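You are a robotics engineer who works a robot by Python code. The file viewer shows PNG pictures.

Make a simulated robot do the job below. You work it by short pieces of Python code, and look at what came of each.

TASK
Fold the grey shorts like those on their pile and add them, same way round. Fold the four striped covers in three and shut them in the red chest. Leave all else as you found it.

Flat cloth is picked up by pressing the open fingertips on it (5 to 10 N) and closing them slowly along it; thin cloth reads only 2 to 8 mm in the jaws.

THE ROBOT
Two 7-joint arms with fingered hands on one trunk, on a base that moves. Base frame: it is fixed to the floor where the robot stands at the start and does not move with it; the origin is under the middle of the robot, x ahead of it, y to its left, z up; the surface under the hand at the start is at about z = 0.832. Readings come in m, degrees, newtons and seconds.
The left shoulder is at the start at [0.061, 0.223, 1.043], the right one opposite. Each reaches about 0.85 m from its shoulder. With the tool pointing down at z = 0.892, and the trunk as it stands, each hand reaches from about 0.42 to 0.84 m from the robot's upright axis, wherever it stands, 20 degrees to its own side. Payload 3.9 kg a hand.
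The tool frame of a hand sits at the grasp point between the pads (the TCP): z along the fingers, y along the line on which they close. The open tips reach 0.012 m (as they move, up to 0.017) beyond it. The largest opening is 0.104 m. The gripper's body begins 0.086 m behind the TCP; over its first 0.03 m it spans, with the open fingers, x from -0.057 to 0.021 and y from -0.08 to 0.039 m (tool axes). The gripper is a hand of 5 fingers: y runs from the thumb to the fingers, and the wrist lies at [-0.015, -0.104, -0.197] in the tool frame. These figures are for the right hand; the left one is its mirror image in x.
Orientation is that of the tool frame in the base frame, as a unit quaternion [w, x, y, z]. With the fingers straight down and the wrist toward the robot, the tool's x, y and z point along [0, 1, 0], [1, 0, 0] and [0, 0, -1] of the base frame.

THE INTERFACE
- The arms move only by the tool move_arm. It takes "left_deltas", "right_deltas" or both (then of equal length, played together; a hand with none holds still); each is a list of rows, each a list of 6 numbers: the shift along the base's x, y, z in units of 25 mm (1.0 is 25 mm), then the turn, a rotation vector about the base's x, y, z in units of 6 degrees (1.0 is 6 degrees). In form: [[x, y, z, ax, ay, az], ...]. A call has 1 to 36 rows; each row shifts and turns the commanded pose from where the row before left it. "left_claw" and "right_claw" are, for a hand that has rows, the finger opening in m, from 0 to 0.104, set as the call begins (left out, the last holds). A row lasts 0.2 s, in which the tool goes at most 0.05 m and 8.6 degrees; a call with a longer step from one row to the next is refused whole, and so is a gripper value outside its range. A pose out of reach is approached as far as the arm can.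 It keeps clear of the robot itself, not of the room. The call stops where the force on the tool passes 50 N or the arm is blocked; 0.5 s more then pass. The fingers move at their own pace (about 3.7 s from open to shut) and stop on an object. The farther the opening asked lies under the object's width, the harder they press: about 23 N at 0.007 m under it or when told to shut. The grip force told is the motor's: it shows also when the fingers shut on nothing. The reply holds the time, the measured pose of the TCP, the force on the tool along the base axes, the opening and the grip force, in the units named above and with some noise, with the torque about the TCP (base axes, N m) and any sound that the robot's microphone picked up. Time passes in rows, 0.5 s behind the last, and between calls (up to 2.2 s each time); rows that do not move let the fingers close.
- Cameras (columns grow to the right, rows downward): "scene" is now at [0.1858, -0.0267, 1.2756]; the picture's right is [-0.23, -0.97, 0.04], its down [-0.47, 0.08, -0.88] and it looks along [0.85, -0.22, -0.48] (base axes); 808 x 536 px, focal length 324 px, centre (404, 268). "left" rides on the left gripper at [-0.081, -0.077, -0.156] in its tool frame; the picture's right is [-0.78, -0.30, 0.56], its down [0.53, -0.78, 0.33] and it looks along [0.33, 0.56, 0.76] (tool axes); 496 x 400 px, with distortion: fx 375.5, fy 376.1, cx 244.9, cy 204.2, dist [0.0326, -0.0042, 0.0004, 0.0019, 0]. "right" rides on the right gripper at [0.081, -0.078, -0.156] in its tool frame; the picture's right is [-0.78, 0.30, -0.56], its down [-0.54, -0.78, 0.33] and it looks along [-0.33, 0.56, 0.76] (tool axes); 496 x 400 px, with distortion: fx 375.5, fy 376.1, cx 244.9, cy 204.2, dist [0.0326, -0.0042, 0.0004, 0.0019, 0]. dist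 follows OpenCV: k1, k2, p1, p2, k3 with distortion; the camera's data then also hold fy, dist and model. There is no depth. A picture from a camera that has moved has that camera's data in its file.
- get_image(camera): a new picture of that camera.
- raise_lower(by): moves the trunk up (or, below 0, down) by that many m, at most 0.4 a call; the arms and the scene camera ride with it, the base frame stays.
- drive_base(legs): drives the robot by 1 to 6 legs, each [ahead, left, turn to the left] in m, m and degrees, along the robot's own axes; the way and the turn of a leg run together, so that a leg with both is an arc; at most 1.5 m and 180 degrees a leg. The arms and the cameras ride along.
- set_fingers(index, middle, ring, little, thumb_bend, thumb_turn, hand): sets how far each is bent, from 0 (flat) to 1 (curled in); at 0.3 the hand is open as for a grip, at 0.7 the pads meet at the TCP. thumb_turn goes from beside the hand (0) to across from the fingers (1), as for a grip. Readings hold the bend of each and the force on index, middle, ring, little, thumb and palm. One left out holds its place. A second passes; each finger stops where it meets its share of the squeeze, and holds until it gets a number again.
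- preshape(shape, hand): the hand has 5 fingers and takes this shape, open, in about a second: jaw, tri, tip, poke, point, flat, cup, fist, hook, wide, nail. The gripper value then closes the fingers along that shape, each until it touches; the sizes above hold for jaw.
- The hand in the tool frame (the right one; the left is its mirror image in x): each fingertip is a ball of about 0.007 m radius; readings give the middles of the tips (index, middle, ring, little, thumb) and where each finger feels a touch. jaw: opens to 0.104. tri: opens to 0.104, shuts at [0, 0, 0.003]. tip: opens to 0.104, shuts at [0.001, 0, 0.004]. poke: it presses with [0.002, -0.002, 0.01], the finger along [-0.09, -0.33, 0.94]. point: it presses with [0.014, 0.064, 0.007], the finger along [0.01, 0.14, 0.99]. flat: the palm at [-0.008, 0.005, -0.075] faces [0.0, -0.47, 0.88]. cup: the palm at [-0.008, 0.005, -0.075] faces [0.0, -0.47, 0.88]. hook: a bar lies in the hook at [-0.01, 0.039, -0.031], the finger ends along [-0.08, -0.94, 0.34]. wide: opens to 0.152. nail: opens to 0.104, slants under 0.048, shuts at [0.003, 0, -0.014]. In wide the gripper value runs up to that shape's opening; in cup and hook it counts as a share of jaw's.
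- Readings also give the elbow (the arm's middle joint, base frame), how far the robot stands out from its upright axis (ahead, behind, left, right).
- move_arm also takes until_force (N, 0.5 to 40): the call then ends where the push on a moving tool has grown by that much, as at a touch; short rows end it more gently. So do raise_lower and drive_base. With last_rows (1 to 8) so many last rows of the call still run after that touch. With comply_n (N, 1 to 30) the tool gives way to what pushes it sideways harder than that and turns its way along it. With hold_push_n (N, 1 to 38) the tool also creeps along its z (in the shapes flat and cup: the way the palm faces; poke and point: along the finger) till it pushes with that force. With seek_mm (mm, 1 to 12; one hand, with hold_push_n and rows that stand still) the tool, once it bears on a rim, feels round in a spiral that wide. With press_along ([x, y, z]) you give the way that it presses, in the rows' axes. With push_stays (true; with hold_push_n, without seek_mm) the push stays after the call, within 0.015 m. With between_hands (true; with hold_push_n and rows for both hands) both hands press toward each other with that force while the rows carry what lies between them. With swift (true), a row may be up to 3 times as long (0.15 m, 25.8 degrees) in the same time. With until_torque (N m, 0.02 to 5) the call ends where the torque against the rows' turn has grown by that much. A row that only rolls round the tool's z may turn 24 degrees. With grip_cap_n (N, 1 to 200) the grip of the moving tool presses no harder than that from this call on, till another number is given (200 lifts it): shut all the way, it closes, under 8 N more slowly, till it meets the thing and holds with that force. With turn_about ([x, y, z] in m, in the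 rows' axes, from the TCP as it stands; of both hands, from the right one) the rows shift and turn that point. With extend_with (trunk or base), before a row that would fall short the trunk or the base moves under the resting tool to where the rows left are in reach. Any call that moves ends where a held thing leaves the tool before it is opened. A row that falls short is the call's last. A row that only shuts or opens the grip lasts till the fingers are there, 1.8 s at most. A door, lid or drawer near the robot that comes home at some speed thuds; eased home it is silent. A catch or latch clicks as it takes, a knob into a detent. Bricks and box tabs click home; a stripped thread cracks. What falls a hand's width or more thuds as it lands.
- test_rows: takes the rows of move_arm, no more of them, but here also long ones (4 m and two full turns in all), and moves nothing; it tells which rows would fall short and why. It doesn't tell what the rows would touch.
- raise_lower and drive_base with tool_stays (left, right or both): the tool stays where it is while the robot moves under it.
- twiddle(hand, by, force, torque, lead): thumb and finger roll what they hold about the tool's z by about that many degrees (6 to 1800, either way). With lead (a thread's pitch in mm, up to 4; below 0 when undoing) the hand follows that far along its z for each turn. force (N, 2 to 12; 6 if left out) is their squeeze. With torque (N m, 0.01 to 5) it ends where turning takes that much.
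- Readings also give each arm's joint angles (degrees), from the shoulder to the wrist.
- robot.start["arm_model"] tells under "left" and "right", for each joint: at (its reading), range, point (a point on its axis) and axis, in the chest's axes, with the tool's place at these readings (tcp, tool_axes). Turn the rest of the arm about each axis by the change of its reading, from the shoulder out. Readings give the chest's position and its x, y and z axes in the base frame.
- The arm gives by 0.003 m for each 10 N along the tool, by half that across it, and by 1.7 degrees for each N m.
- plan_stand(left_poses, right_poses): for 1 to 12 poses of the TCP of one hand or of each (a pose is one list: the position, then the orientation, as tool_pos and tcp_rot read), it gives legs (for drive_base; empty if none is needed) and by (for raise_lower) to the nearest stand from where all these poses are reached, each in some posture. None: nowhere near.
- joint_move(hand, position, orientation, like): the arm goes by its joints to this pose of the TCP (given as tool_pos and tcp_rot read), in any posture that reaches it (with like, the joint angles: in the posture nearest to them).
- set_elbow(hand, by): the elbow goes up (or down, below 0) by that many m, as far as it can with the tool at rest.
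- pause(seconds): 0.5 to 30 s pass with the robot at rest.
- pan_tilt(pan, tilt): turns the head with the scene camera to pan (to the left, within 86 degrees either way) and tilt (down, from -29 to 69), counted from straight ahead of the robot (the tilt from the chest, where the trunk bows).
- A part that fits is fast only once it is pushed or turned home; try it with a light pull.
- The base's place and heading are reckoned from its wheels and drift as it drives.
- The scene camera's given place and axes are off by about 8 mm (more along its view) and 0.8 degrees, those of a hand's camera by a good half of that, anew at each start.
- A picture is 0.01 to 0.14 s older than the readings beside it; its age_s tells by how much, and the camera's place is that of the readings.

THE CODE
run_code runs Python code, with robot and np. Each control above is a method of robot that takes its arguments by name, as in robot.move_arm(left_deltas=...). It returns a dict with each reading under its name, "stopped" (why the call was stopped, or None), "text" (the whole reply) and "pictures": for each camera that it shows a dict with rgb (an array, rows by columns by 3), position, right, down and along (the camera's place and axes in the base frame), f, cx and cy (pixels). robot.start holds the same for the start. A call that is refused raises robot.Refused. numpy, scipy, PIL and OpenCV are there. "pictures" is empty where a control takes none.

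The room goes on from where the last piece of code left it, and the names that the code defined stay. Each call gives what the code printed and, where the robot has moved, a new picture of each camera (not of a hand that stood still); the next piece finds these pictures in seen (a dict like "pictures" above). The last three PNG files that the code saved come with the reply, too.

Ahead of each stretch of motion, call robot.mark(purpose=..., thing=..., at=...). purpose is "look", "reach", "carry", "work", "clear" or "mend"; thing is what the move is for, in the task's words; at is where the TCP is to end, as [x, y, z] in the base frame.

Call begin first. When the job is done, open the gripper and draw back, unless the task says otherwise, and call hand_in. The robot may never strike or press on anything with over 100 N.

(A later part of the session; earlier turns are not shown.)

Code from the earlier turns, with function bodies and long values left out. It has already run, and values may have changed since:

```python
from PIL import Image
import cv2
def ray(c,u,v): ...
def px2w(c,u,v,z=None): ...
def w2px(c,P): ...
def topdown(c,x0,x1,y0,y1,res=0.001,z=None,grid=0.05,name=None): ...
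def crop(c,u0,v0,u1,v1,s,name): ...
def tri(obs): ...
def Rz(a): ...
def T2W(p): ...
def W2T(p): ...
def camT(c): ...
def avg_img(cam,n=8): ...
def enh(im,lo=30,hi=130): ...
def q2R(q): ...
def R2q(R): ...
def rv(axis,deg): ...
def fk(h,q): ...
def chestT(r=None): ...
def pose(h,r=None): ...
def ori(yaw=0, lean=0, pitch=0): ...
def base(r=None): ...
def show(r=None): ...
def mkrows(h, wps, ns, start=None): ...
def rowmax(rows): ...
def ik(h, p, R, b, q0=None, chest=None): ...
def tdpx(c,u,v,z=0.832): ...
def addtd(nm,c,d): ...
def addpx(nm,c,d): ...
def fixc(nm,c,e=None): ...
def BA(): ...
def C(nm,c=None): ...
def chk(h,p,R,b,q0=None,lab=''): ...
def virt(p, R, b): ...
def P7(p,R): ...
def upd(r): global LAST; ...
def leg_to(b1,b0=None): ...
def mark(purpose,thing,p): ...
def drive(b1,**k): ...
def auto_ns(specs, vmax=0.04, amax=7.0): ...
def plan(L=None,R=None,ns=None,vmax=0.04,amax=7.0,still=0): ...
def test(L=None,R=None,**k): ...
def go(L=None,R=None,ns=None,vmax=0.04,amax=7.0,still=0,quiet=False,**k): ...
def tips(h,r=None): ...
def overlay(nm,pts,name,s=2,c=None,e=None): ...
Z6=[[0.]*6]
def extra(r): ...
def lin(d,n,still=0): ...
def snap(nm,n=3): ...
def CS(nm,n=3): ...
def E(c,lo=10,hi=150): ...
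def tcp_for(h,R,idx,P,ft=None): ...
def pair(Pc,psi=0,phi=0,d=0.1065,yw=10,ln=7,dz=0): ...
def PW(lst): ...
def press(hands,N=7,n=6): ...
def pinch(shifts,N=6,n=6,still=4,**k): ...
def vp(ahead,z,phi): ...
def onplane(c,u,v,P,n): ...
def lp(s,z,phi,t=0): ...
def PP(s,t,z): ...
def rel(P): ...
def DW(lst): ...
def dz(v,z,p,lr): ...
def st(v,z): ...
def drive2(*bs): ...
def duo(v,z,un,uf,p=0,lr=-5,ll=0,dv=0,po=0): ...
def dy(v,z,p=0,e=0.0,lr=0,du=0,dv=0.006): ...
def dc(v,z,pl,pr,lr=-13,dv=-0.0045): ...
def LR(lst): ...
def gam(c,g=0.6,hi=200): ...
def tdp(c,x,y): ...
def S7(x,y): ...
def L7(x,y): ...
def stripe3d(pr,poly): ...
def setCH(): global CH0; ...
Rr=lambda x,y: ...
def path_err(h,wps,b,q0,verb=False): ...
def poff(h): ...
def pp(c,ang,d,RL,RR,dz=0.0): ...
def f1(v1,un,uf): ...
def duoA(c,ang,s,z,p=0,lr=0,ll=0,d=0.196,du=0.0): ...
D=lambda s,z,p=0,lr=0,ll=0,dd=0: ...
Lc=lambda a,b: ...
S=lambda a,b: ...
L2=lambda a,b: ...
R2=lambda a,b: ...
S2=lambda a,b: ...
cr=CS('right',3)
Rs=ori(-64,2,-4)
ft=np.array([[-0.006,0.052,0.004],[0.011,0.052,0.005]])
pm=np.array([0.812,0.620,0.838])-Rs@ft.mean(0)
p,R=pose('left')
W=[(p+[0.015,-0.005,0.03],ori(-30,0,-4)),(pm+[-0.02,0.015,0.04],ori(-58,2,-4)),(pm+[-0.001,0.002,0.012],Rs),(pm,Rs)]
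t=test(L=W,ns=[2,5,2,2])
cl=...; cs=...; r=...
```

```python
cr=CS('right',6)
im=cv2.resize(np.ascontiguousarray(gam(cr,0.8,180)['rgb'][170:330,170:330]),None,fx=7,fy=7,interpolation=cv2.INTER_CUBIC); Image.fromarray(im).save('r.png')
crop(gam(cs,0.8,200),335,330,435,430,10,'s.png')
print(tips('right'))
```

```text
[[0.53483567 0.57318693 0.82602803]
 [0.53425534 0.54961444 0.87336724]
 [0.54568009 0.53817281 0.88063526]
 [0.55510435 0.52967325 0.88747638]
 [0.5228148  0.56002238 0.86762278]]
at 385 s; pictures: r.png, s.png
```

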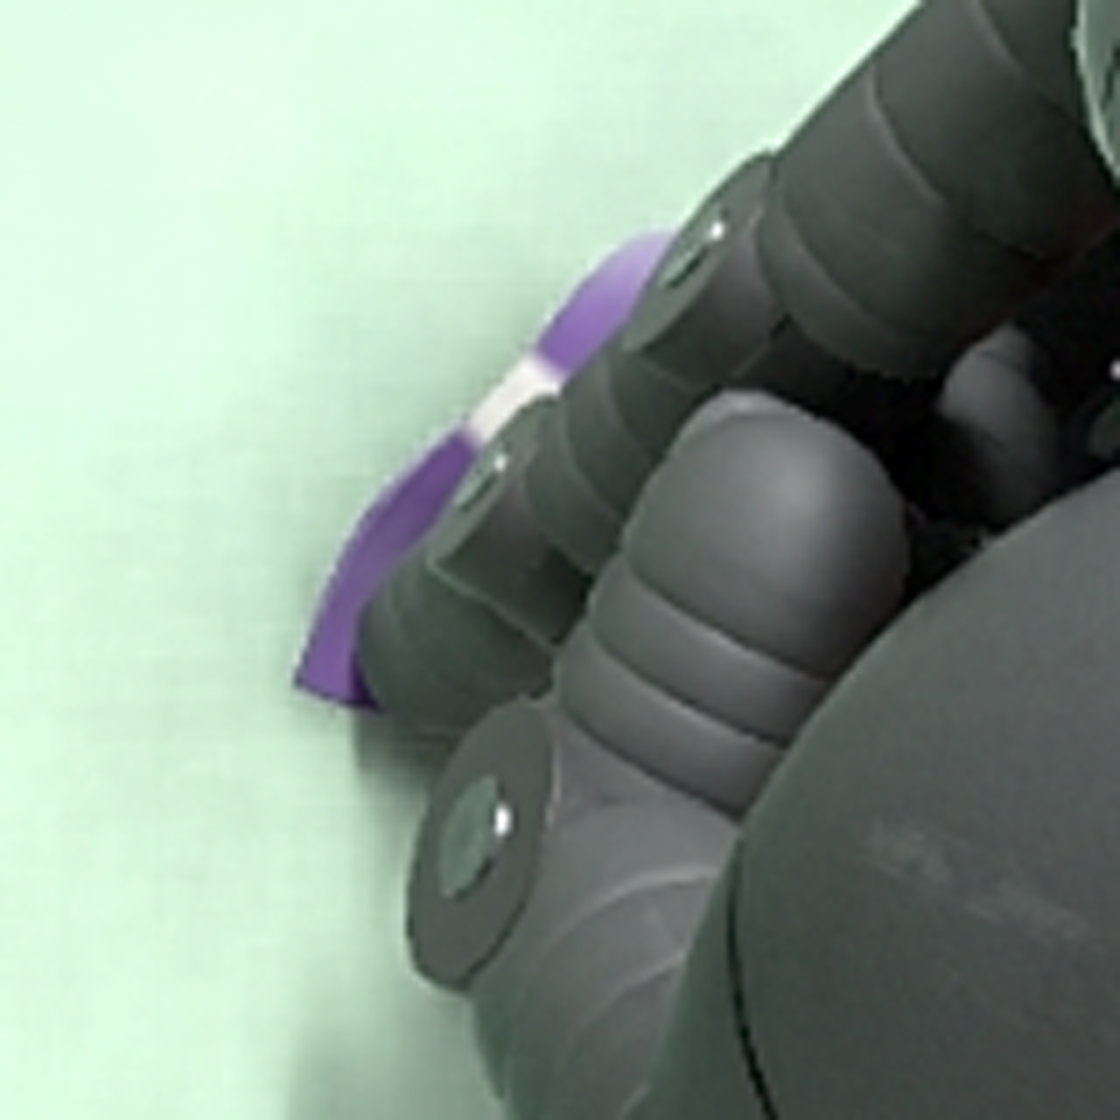

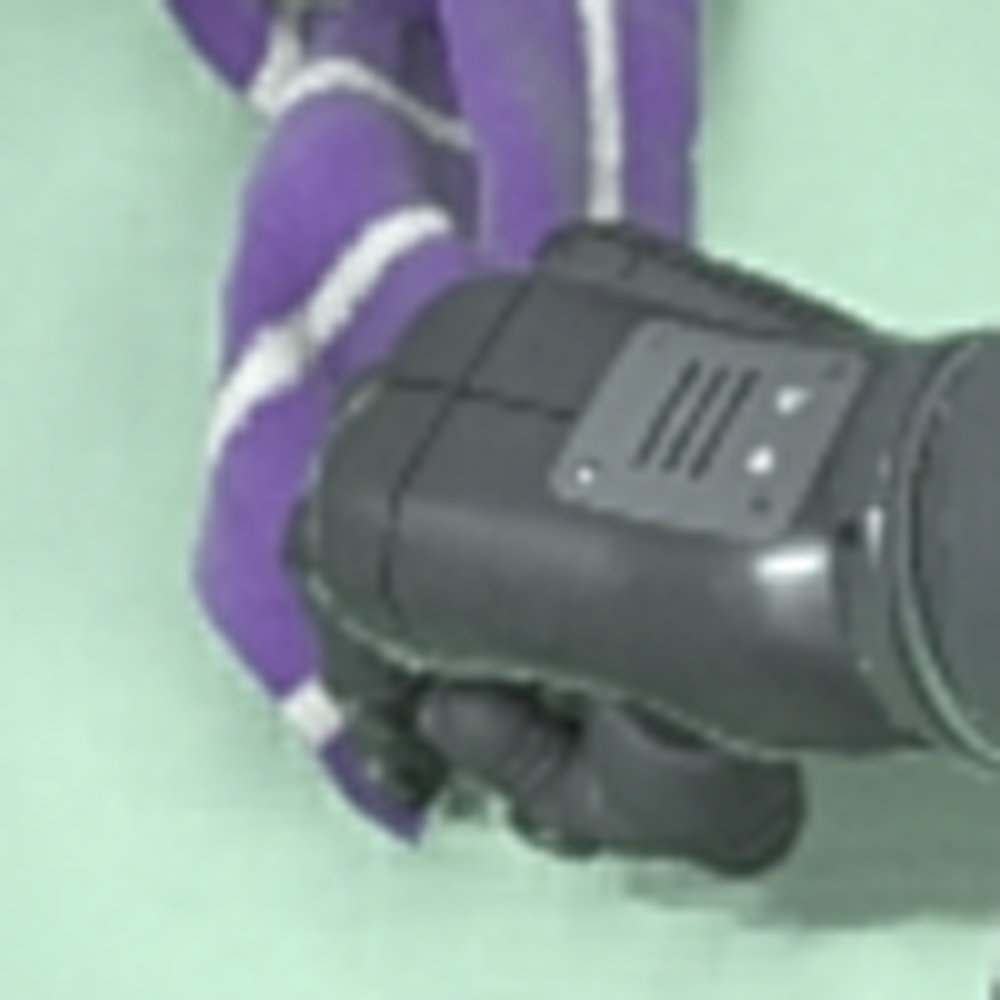

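```python
p,R=pose('left')
mark('work','purple striped cover',p+[-0.045,0.275,-0.005])
rl=lin([0,-0.005,-0.002],1)+Z6*3+lin([-0.045,0.28,0],13); rr=Z6*len(rl)
r=upd(robot.move_arm(left_deltas=rl,right_deltas=rr,hold_push_n=6,press_along=[0,0,-1])); show(); extra(r); print(tips('right')[0],tips('left')[0])
cl=CS('left',3); cs=CS('scene',4); cr=CS('right',3)
Image.fromarray(np.hstack([gam(cl,0.8,200)['rgb'],gam(cr,0.8,200)['rgb']])).resize((1984,800),Image.BICUBIC).save('h.png')
topdown(gam(cs,0.9,200),0.45,0.92,0.45,1.05,res=0.0005,z=0.824,grid=0.05,name='td.png');
```

```text
t 389.2 stopped None base [0.134 0.552 0.8  ]
  left [0.7431 0.9403 0.8365] y [ 0.44 -0.89 -0.07] z [ 0.    0.08 -1.  ] F [ 0.2 -1.5  6.3] w 0.0898 gf 0.0 ff [0.0, 0.0, 0.0, 0.0, 0.1, 0.0] elb [0.42 0.95 1.05] q [68.9, 33.5, -39.9, 32.4, 81.3, -80.6, -78.3]
  right [0.5336 0.5679 0.8295] y [0.48 0.84 0.24] z [ 0.12  0.21 -0.97] F [-0.1 -0.7  7. ] w 0.0 gf 0.0 ff [0.3, 0.1, 0.1, 0.0, 0.1, 0.0] elb [0.38 0.14 1.  ] q [57.0, 39.5, -79.3, 118.0, 40.7, -42.8, 24.6]
[0.53430276 0.57299064 0.82647112] [0.76071711 0.89115641 0.82881291]
at 389 s; pictures: scene, left, h.png, td.png
```

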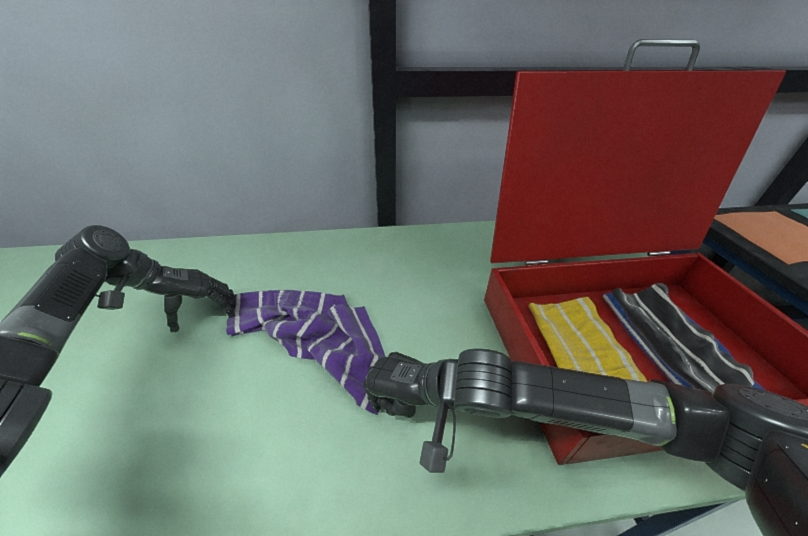

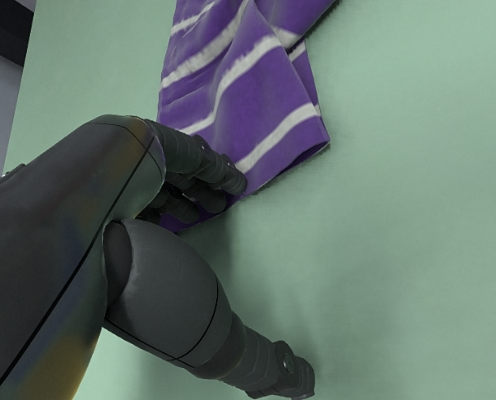

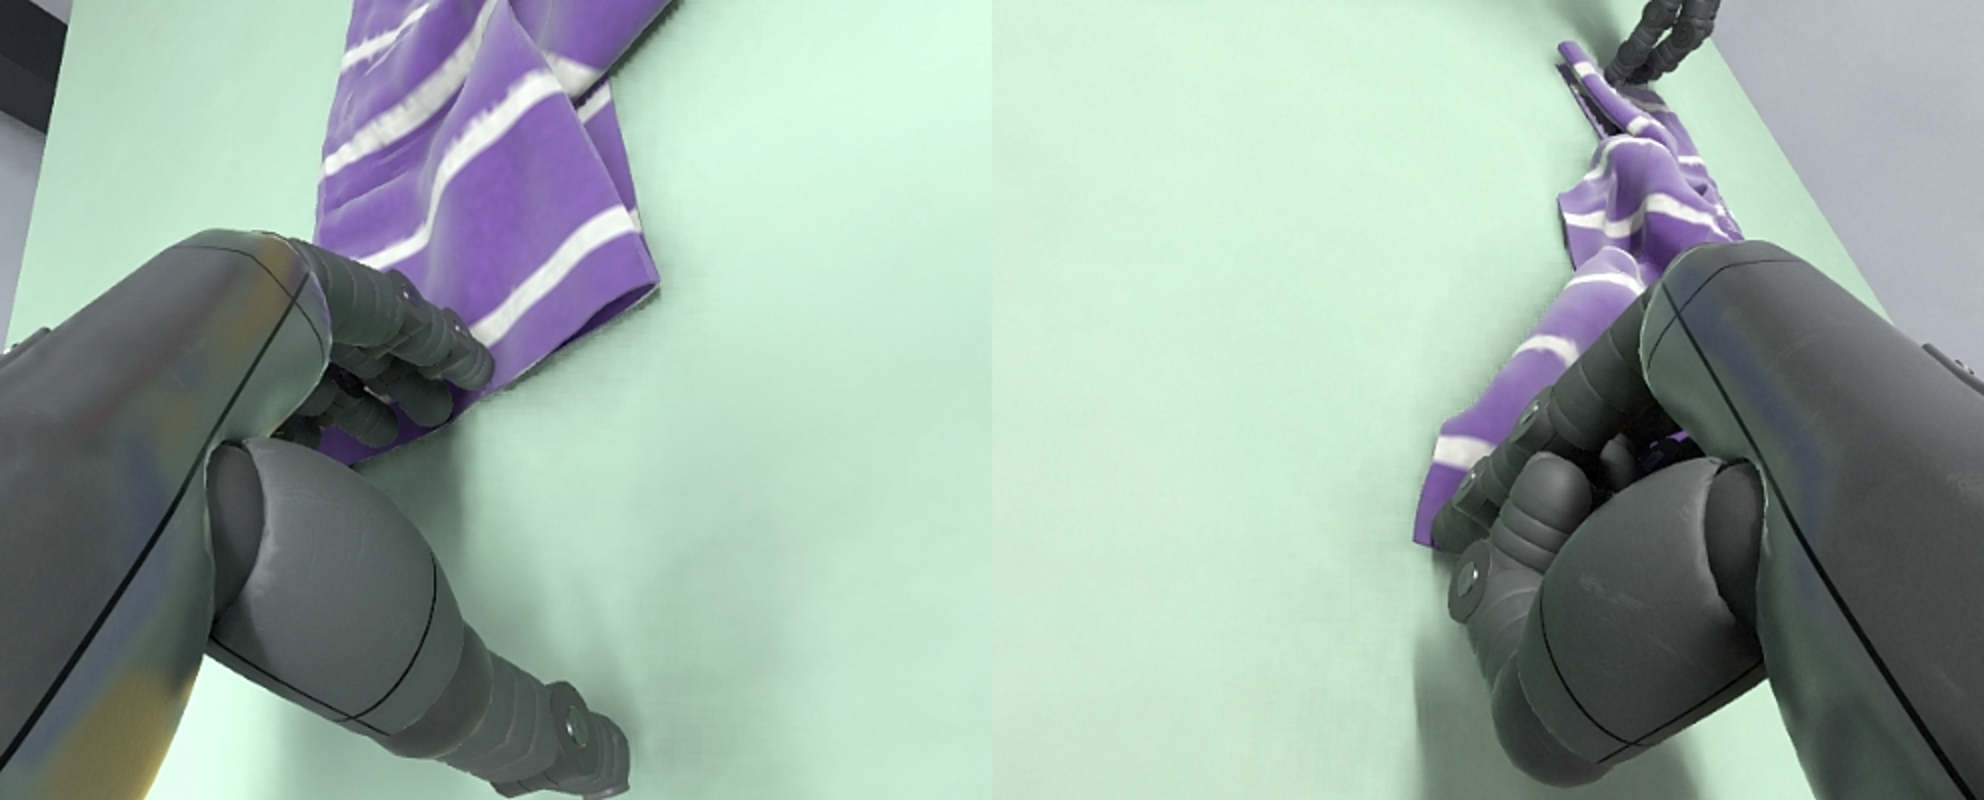

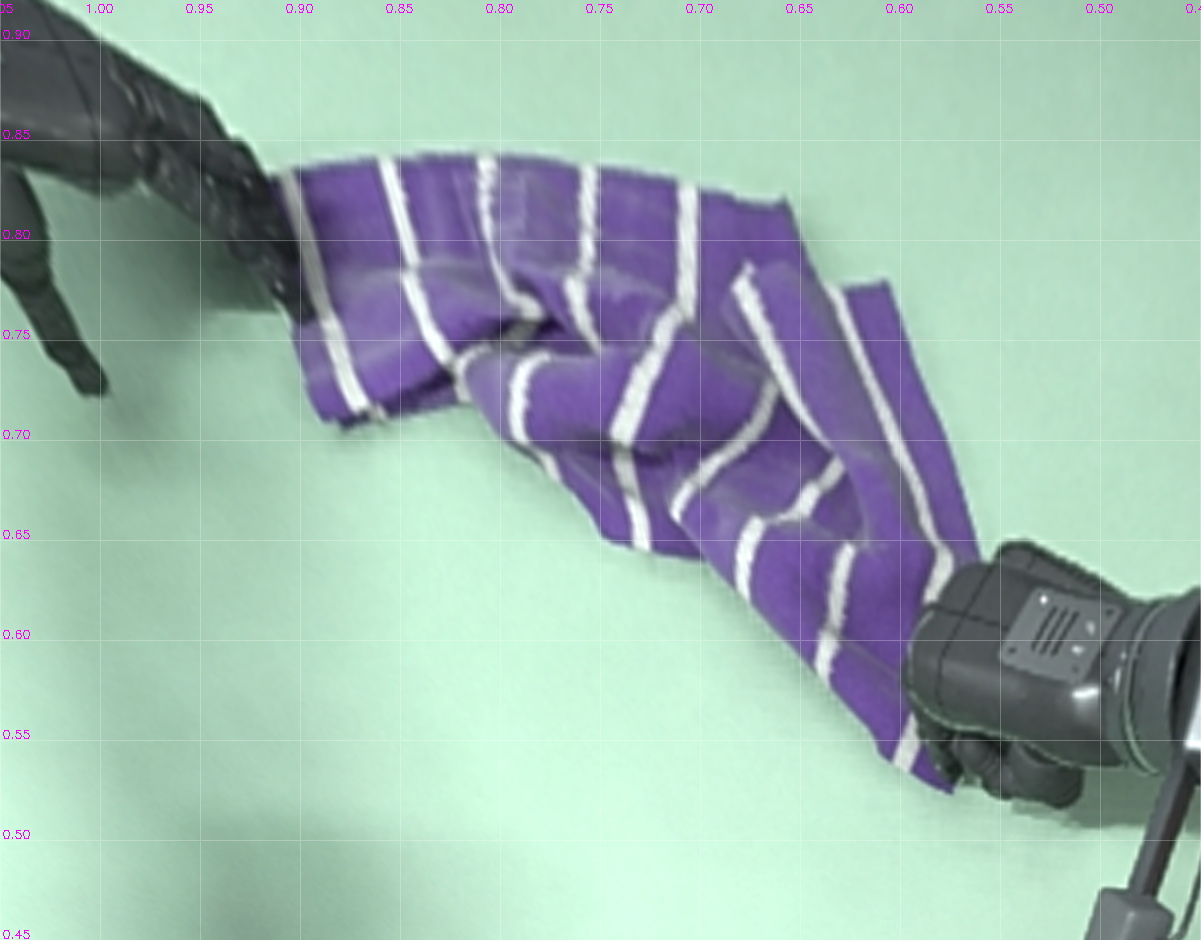

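```python
p,R=pose('right')
W=[(p+[-0.002,-0.012,0.035],R),([0.63,0.555,0.905],R),([0.735,0.585,0.895],ori(60,0,14))]
mark('reach','purple striped cover',[0.755,0.615,0.83])
r=go(R=W,ns=[2,3,4])
cs=CS('scene',6); cr=CS('right',6); cl=CS('left',3)
crop(gam(cr,0.8,200),0,0,496,400,2,'r.png'); crop(gam(cs,0.8,200),215,275,415,425,6,'s.png')
```

```text
t 391.5 stopped None base [0.134 0.552 0.8  ]
  left [0.7435 0.9408 0.8366] y [ 0.44 -0.9  -0.07] z [ 0.    0.08 -1.  ] F [-0.5 -1.2  6.6] w 0.0908 gf 0.1 ff [0.0, 0.0, 0.1, 0.0, 0.1, 0.0] elb [0.41 0.95 1.05] q [68.8, 33.7, -39.9, 32.7, 81.4, -80.7, -78.2]
  right [0.7347 0.5846 0.8916] y [0.48 0.84 0.24] z [ 0.12  0.21 -0.97] F [0.2 0.2 0.1] w 0.0 gf 0.0 ff [0.0, 0.0, 0.0, 0.0, 0.0, 0.0] elb [0.46 0.23 1.06] q [74.2, 22.1, -75.4, 73.0, 84.0, -41.9, -16.4]
  >> ["right joints allow a turn about the tool's z of: [150.0, -60.0]"]
at 392 s; pictures: scene, right, r.png, s.png
```

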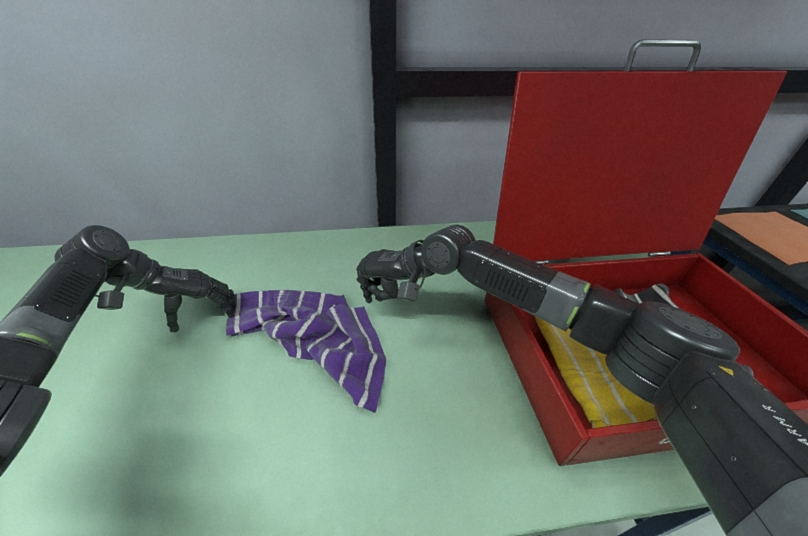

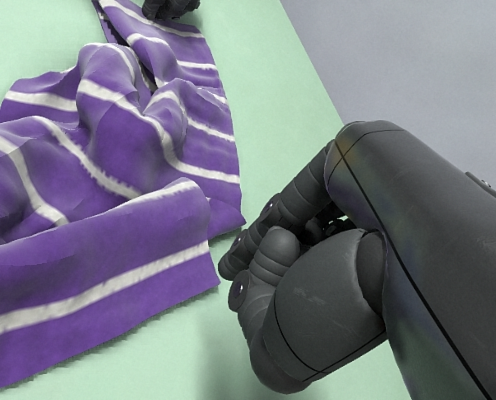

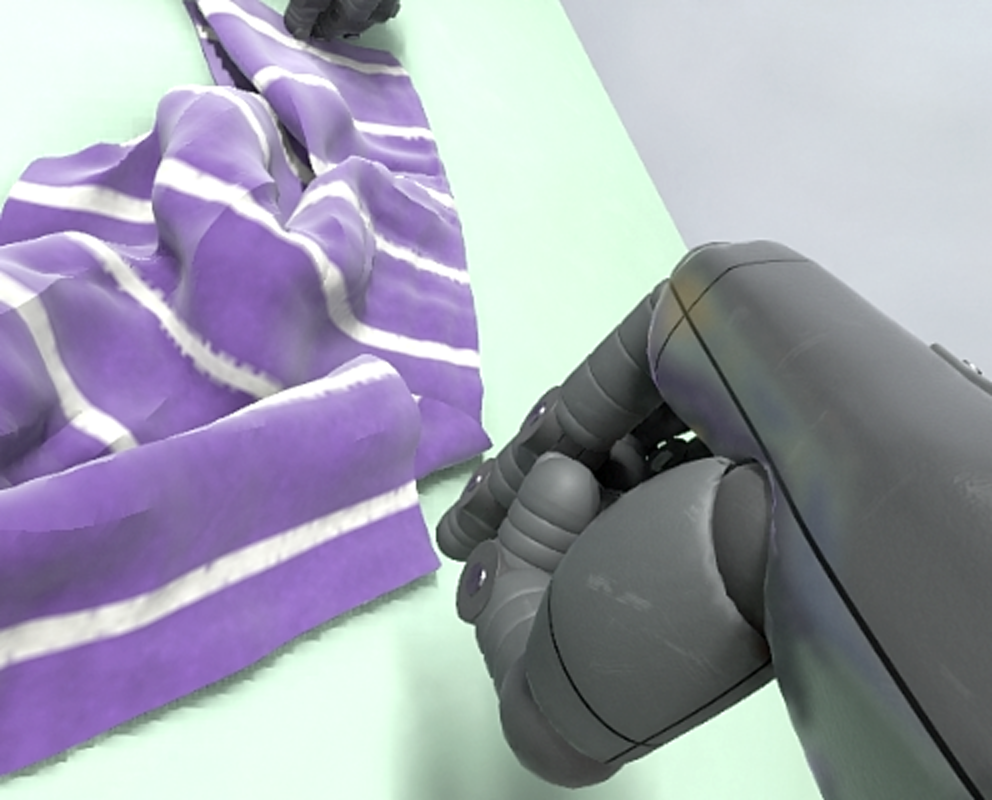

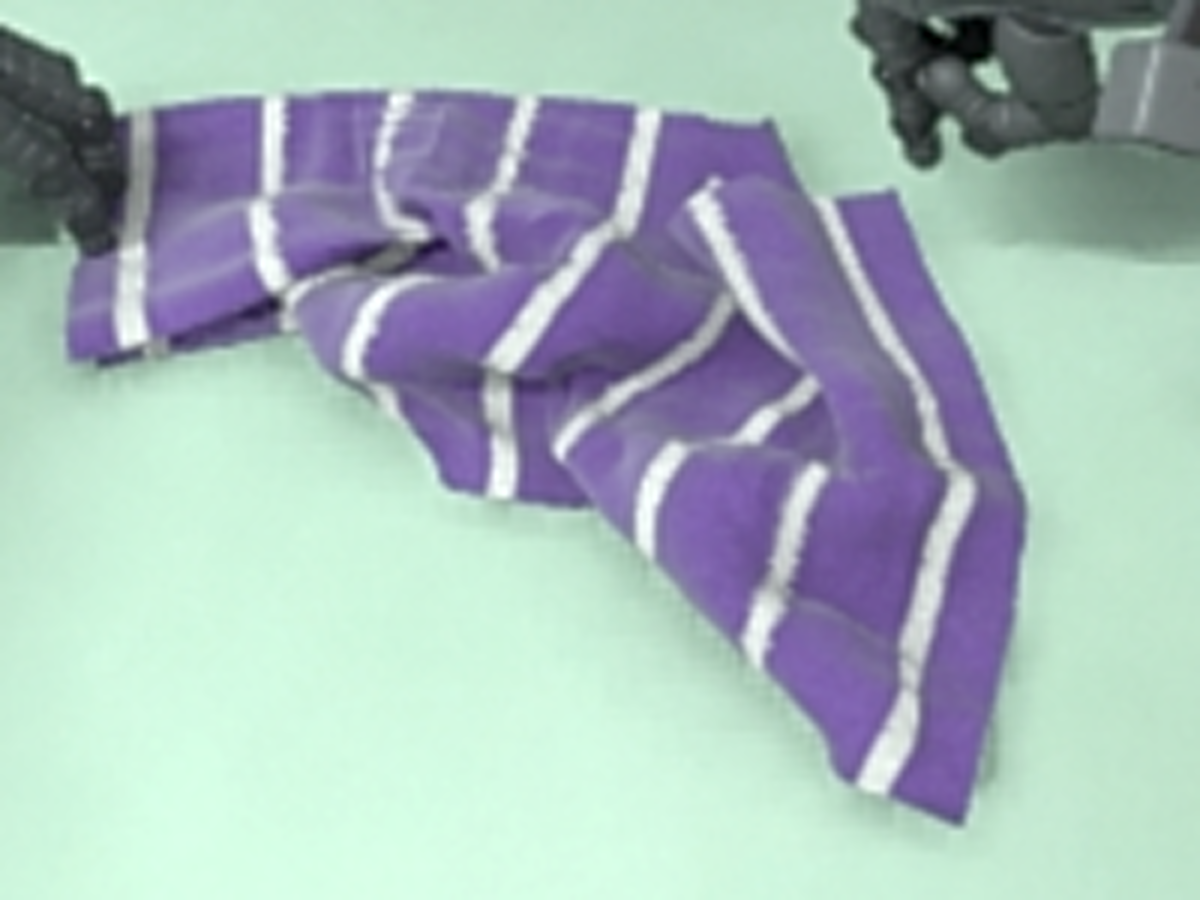

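```python
Bp,e=tri([(cr,218.7,283.7),(cs,215+895/6-0.4,275+190/6-0.4)]); print(Bp,e)
S9,e=tri([(cr,207.5,245.5),(cs,215+825/6-0.4,275+200/6-0.4)]); print(S9,e)
e2=px2w(cr,100,339,Bp[2]); print(e2)
ea=(e2-Bp); ea[2]=0; ea/=np.linalg.norm(ea); eb=(S9-Bp); eb[2]=0; eb/=np.linalg.norm(eb)
tp=Bp+0.025*ea+0.014*eb; tp[2]=0.832; print('target',tp)
Rp=ori(48,0,14); pc=tp-Rp@np.array([0.002,-0.002,0.01])
W=[(pc+[-0.002,-0.004,0.02],Rp),(pc,Rp)]
mark('reach','purple striped cover',pc)
r=go(R=W,ns=[3,2],quiet=True)
dl=np.array([-0.028,0.035,0]); gR=np.array([0.775,0.893+0.035-0.408,0]); dr=gR-tp; dr[2]=0; print(dr)
mark('work','purple striped cover',pc+dr)
rl=Z6*4+lin(dl,7); rr=lin([0,0,-0.004],1)+Z6*3+lin(dr,7)
r=upd(robot.move_arm(left_deltas=rl,right_deltas=rr,hold_push_n=6,press_along=[0,0,-1])); show(); extra(r); print(tips('right')[0],tips('left')[0])
cl=CS('left',3); cs=CS('scene',4); cr=CS('right',3)
Image.fromarray(np.hstack([gam(cl,0.8,200)['rgb'],gam(cr,0.8,200)['rgb']])).resize((1984,800),Image.BICUBIC).save('h.png')
topdown(gam(cs,0.9,200),0.45,0.92,0.42,1.05,res=0.0005,z=0.824,grid=0.05,name='td.png');
```

```text
[0.78390571 0.607173   0.81802693] [array([ 1.4, -0.9]), array([0.2, 0.5])]
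[0.7741842  0.63323572 0.82536939] [array([ 0.1, -0. ]), array([0., 0.])]
[0.69376251 0.57609874 0.81802693]
target [0.75537784 0.61214268 0.832     ]
  >> ["right joints allow a turn about the tool's z of: [120.0, 0.0]"]
[ 0.01962216 -0.09214268  0.        ]
t 395.8 stopped None base [0.134 0.552 0.9  ]
  left [0.715  0.9763 0.8365] y [ 0.45 -0.89 -0.07] z [ 0.    0.08 -1.  ] F [ 1.1 -1.1  5.8] w 0.0892 gf 0.0 ff [0.1, 0.0, 0.0, 0.0, 0.1, 0.0] elb [0.39 0.98 1.04] q [64.3, 39.9, -37.7, 39.8, 83.0, -82.5, -77.9]
  right [0.777  0.5199 0.8301] y [0.65 0.72 0.25] z [ 0.17  0.18 -0.97] F [-0.1  1.5  6.1] w 0.0 gf 0.1 ff [0.0, 0.0, 0.0, 0.0, 0.0, 0.0] elb [0.45 0.22 1.03] q [68.7, 24.6, -75.2, 66.2, 78.2, -34.1, -12.9]
[0.77777898 0.52271863 0.82683474] [0.73266318 0.92858251 0.82910706]
at 396 s; pictures: scene, right, left, h.png, td.png
```

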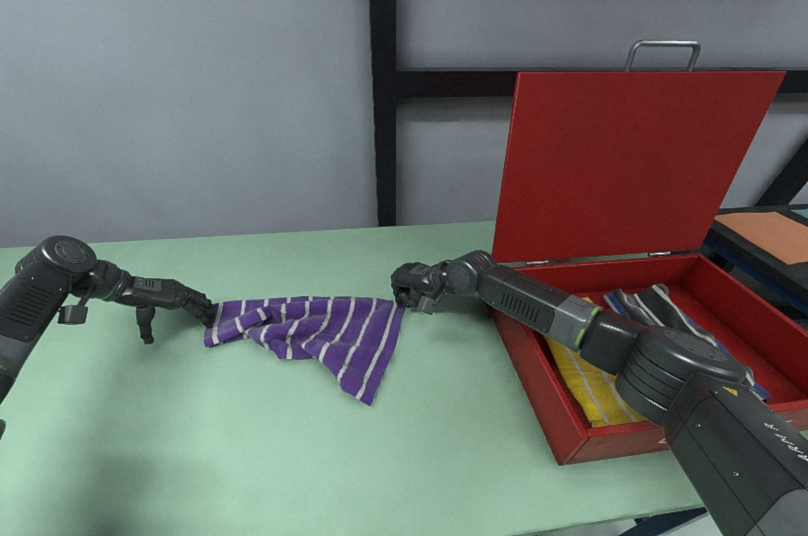

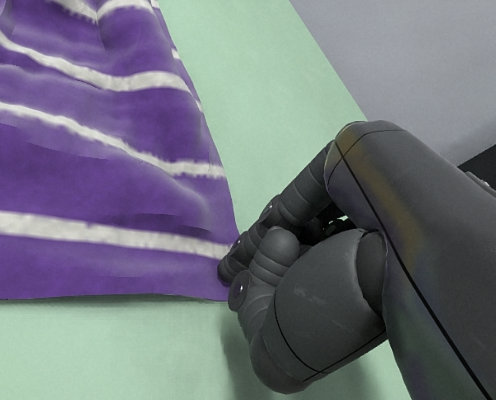

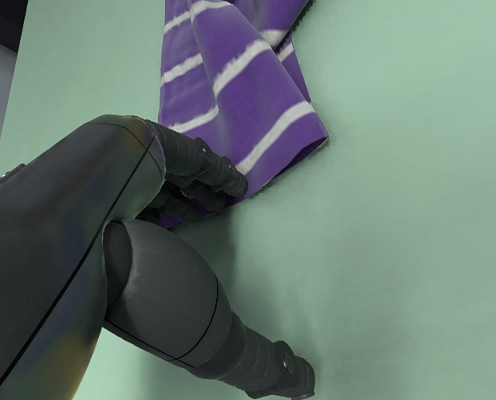

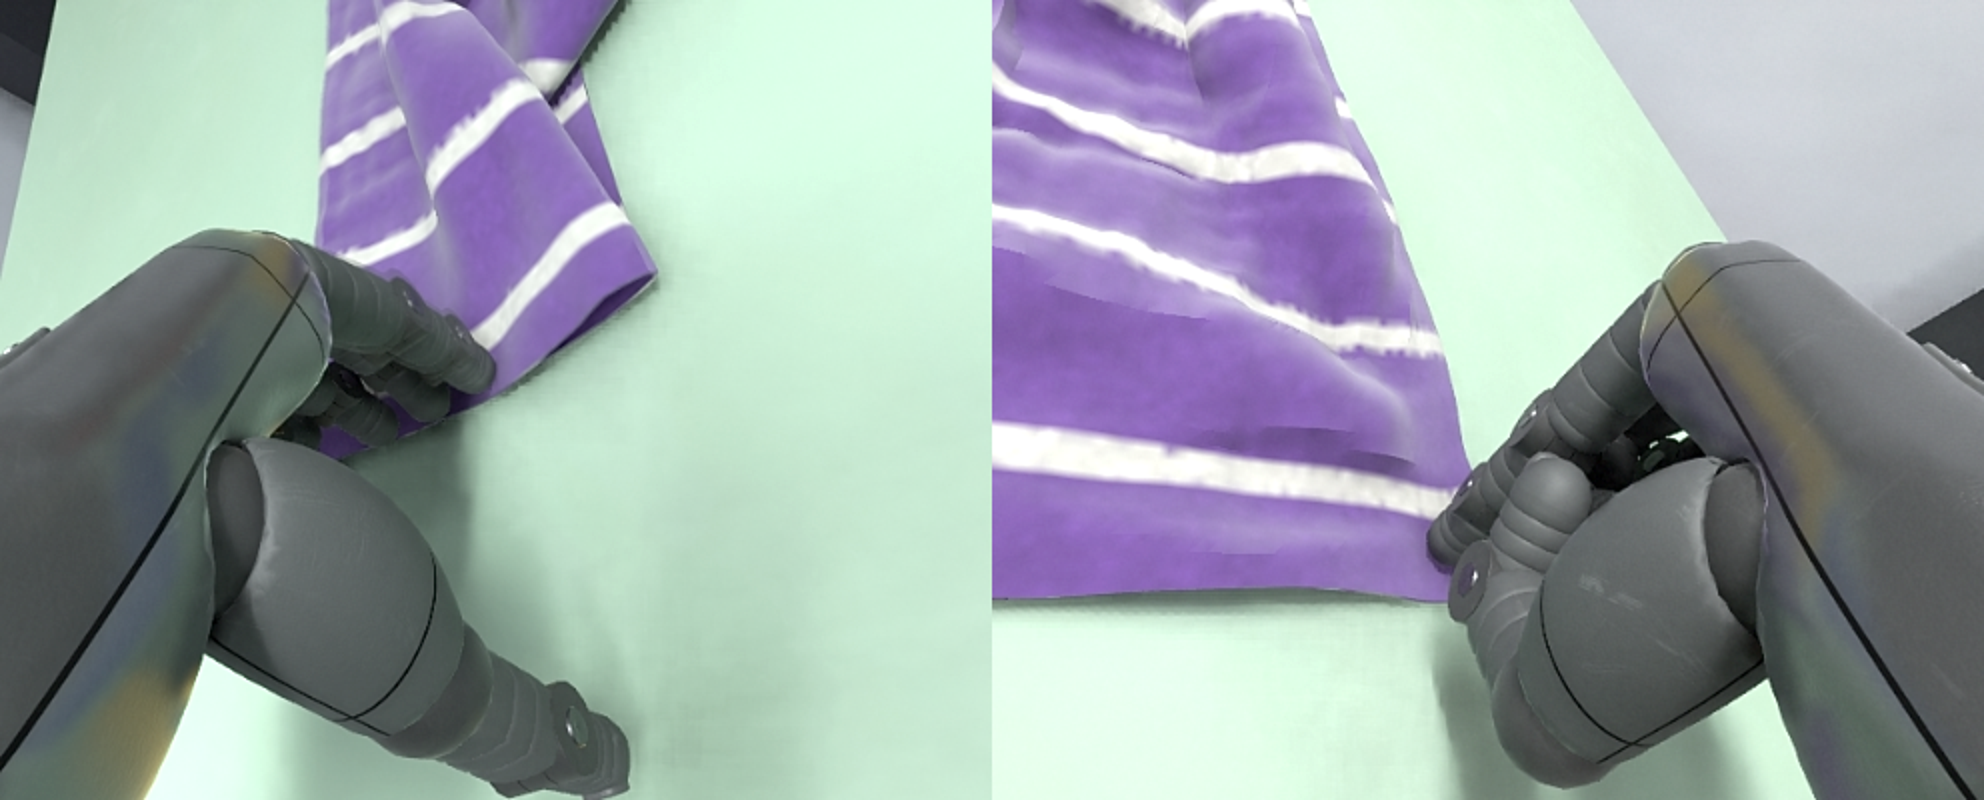

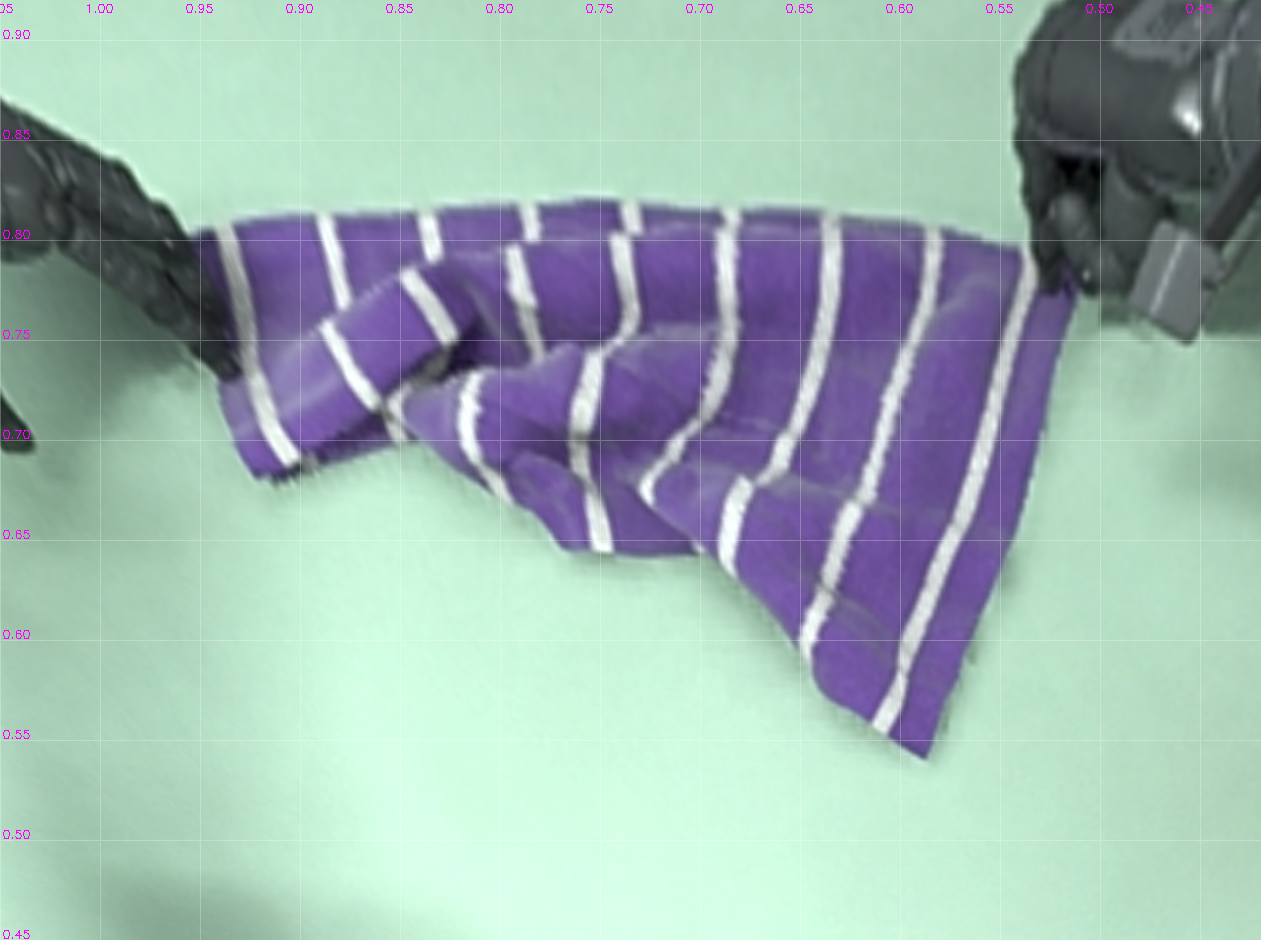

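```python
pl,Rl=pose('left'); pr,Rr_=pose('right')
gl=np.array([0.773,0.924,0.838]); gr=np.array([0.759,0.546,0.838])
mark('reach','purple striped cover',gl)
r=go(L=[(pl+[0.003,0,0.025],Rl),(pl+[0.02,-0.015,0.055],ori(-42,0,-2))],R=[(pr+[-0.002,0,0.025],Rr_),(pr+[-0.012,0.008,0.06],ori(32,0,6))],ns=[2,3],left_claw=0.04,quiet=True)
r=upd(robot.preshape(shape='jaw',hand='right'))
WL=[(gl+[-0.004,0.004,0.04],ori(-6,0,0)),(gl+[0,0,0.012],ori(2,0,0))]; WR=[(gr+[0,0,0.04],ori(2,0,0)),(gr+[0,0,0.012],ori(-4,0,0))]
r=go(L=WL,R=WR,ns=[6,3],left_claw=0.04,right_claw=0.04,still=1); print(tips('left'),tips('right'))
cl=CS('left',3); cs=CS('scene',4); cr=CS('right',3)
Image.fromarray(np.hstack([gam(cl,0.8,200)['rgb'],gam(cr,0.8,200)['rgb']])).resize((1984,800),Image.BICUBIC).save('h.png')
topdown(gam(cs,0.9,200),0.45,0.92,0.42,1.05,res=0.0005,z=0.824,grid=0.05,name='td.png');
```

```text
>> ["left joints allow a turn about the tool's z of: [20.0, -160.0]", "right joints allow a turn about the tool's z of: [110.0, -70.0]"]
t 402.2 stopped None base [0.134 0.552 0.9  ]
  left [0.7723 0.9237 0.8499] y [ 1.    0.03 -0.  ] z [-0. -0. -1.] F [-0.1 -0.2 -0.1] w 0.0394 gf 0.1 ff [0.0, 0.0, 0.1, 0.0, 0.0, 0.0] elb [0.37 0.98 1.01] q [56.6, 40.6, -41.3, 68.8, 46.7, -63.5, 15.8]
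  right [0.7585 0.5455 0.8502] y [ 1.   -0.07 -0.01] z [-0.  0. -1.] F [ 0.1 -0.2  0.3] w 0.0402 gf 0.0 ff [0.0, 0.0, 0.0, 0.0, 0.0, 0.0] elb [0.48 0.29 1.06] q [76.0, 11.7, -81.1, 70.1, 38.9, -72.8, 67.8]
  >> ["left joints allow a turn about the tool's z of: [60.0, -90.0]", "right joints allow a turn about the tool's z of: [60.0, -90.0]"]
[[0.79965942 0.91885229 0.8455271 ]
 [0.79987753 0.93576562 0.8459167 ]
 [0.7991834  0.95345505 0.85000839]
 [0.80173646 0.96673904 0.86129367]
 [0.74392053 0.92306273 0.84707897]] [[0.78569796 0.54908576 0.84628069]
 [0.78449186 0.53182954 0.84572569]
 [0.78466996 0.51536272 0.85026684]
 [0.78480486 0.50068287 0.86121462]
 [0.73083628 0.54719617 0.84694036]]
at 402 s; pictures: scene, right, left, h.png, td.png
```

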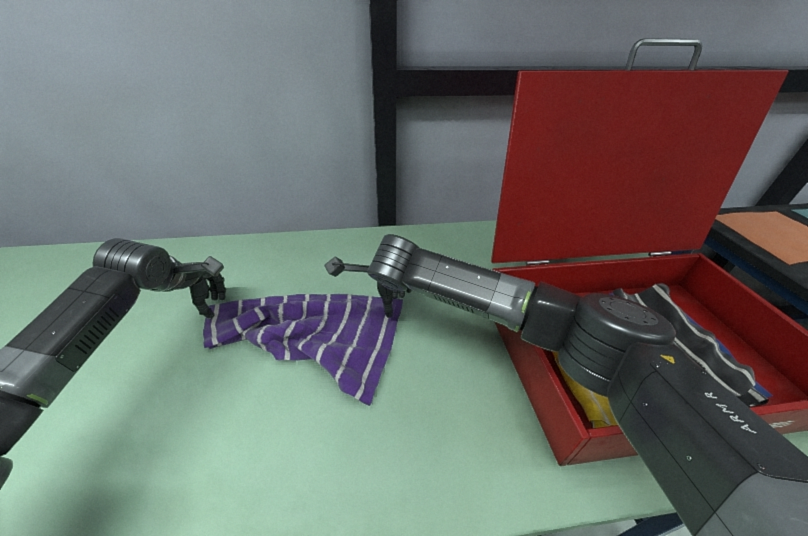

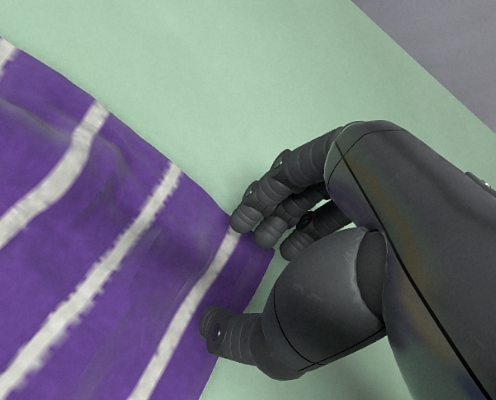

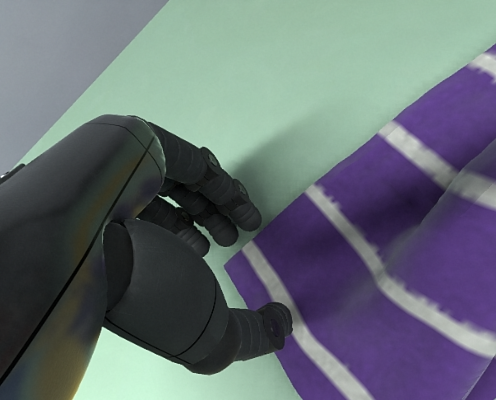

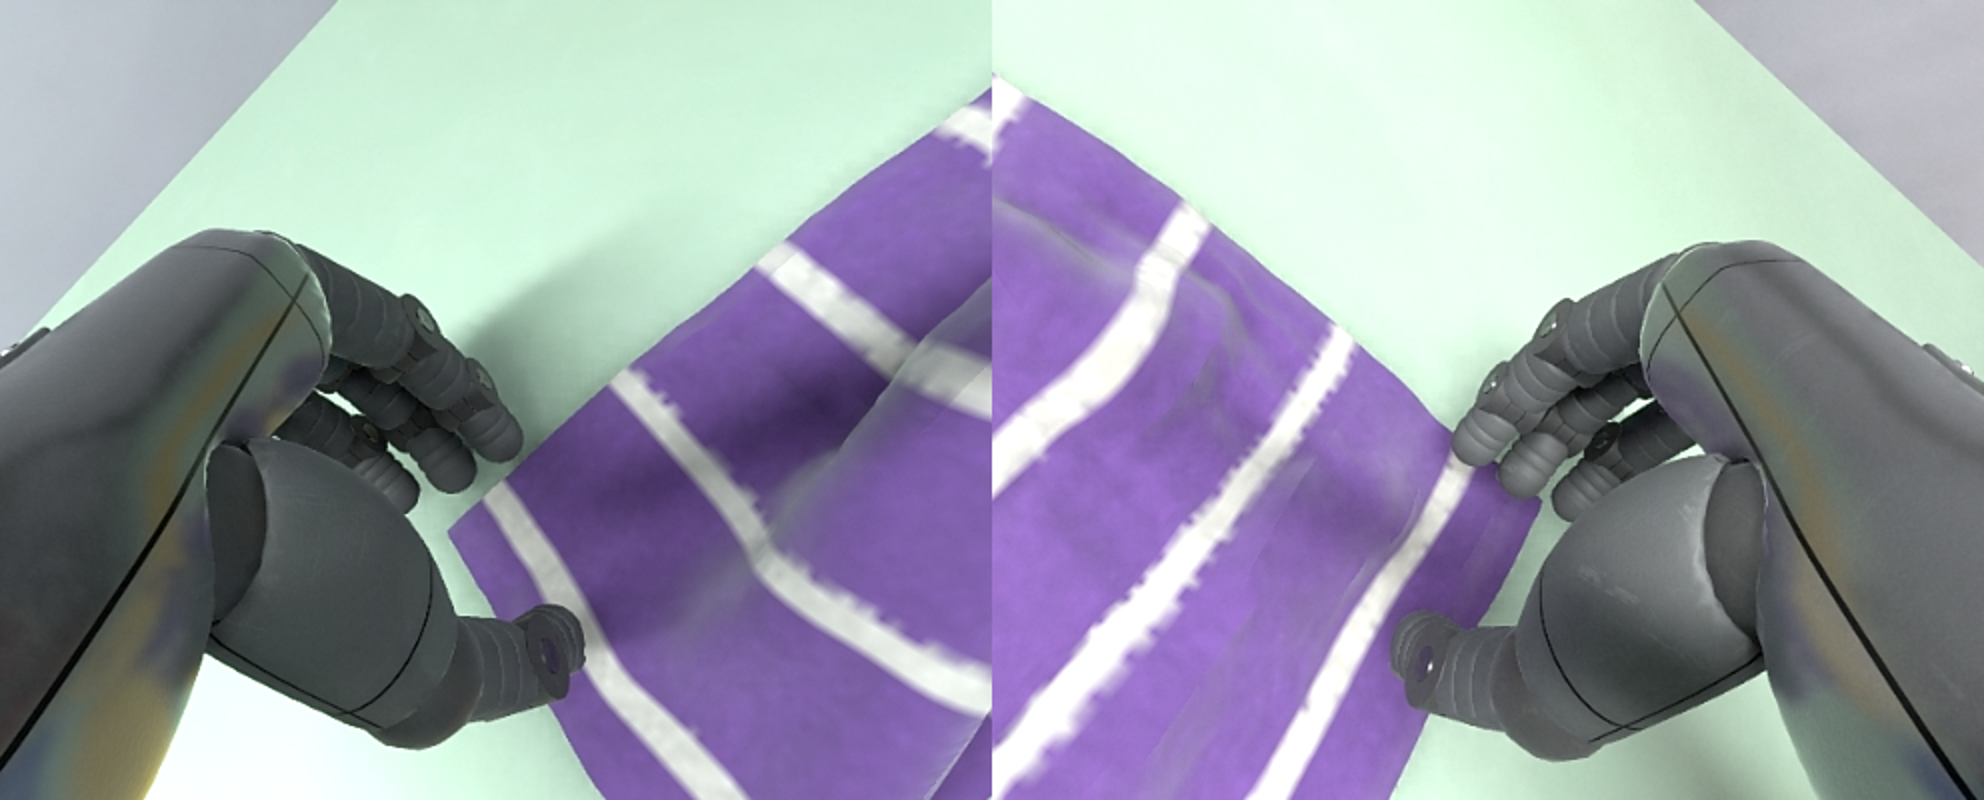

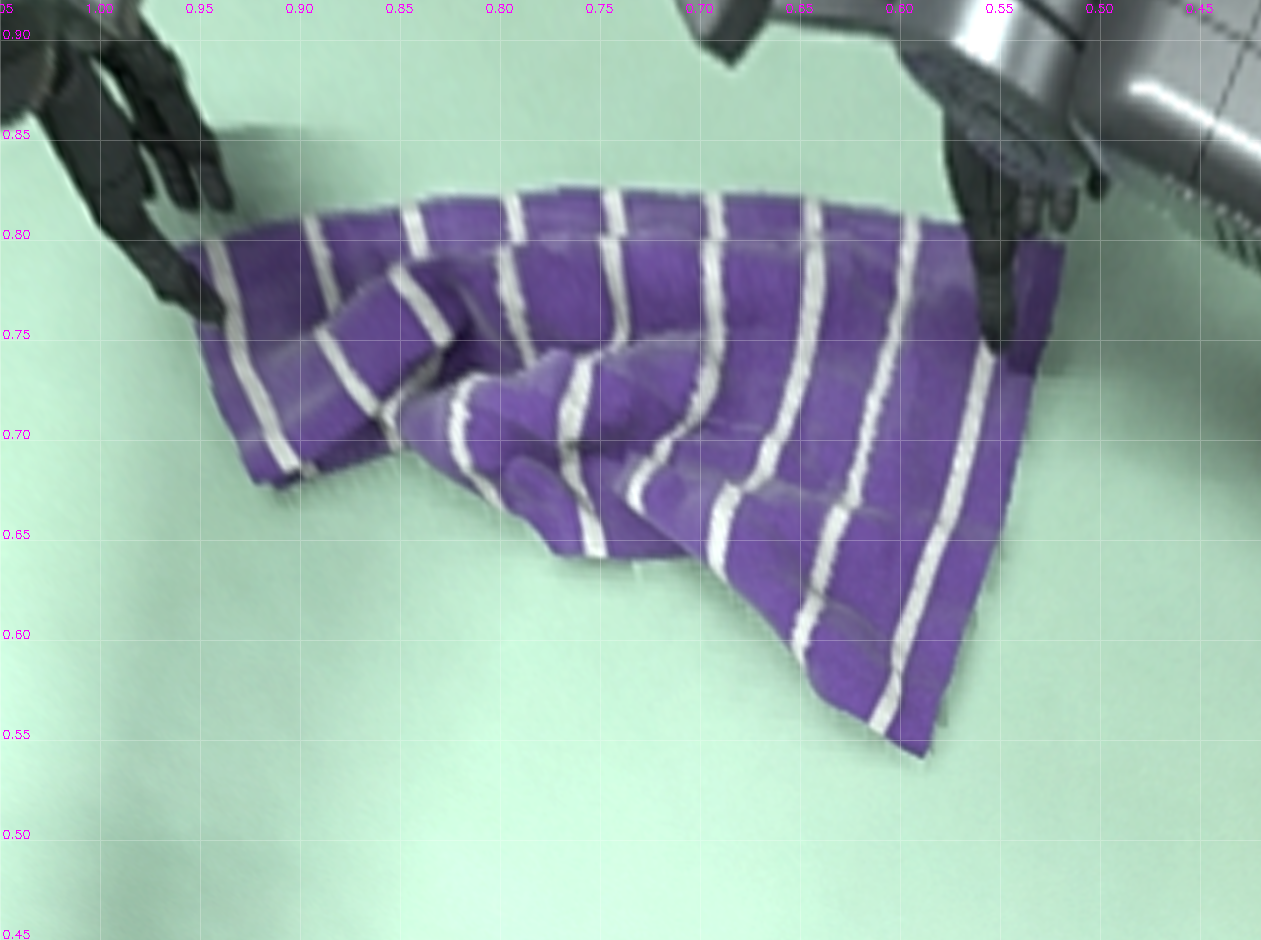

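```python
f=lambda c,x,y:np.round(px2w(c,x/2-0.25,y/2-0.25,0.824),4)
print('L corner',f(cl,448,533),'edge',f(cl,495,484),f(cl,620,374),'short',f(cl,600,795))
print('R corner',f(cr,1542-992,500),'edge',f(cr,1455-992,435),f(cr,1342-992,332),'short',f(cr,1395-992,795))
eL=f(cl,520,462); eR=f(cr,1470-992,448); print(eL,eR)
gl=np.array([eL[0]-0.035,0.924,0.838]); gr=np.array([eR[0]-0.035,0.549,0.838]); print(gl,gr)
```

```text
L corner [0.7977 0.9574 0.824 ] edge [0.8038 0.9363 0.824 ] [0.8131 0.8863 0.824 ] short [0.7152 0.9356 0.824 ]
R corner [0.7945 0.5097 0.824 ] edge [0.7992 0.5459 0.824 ] [0.8103 0.5906 0.824 ] short [0.7016 0.5321 0.824 ]
[0.8057 0.9258 0.824 ] [0.7978 0.5397 0.824 ]
[0.7707 0.924  0.838 ] [0.7628 0.549  0.838 ]
at 402 s; pictures: none, as the robot has not moved
```

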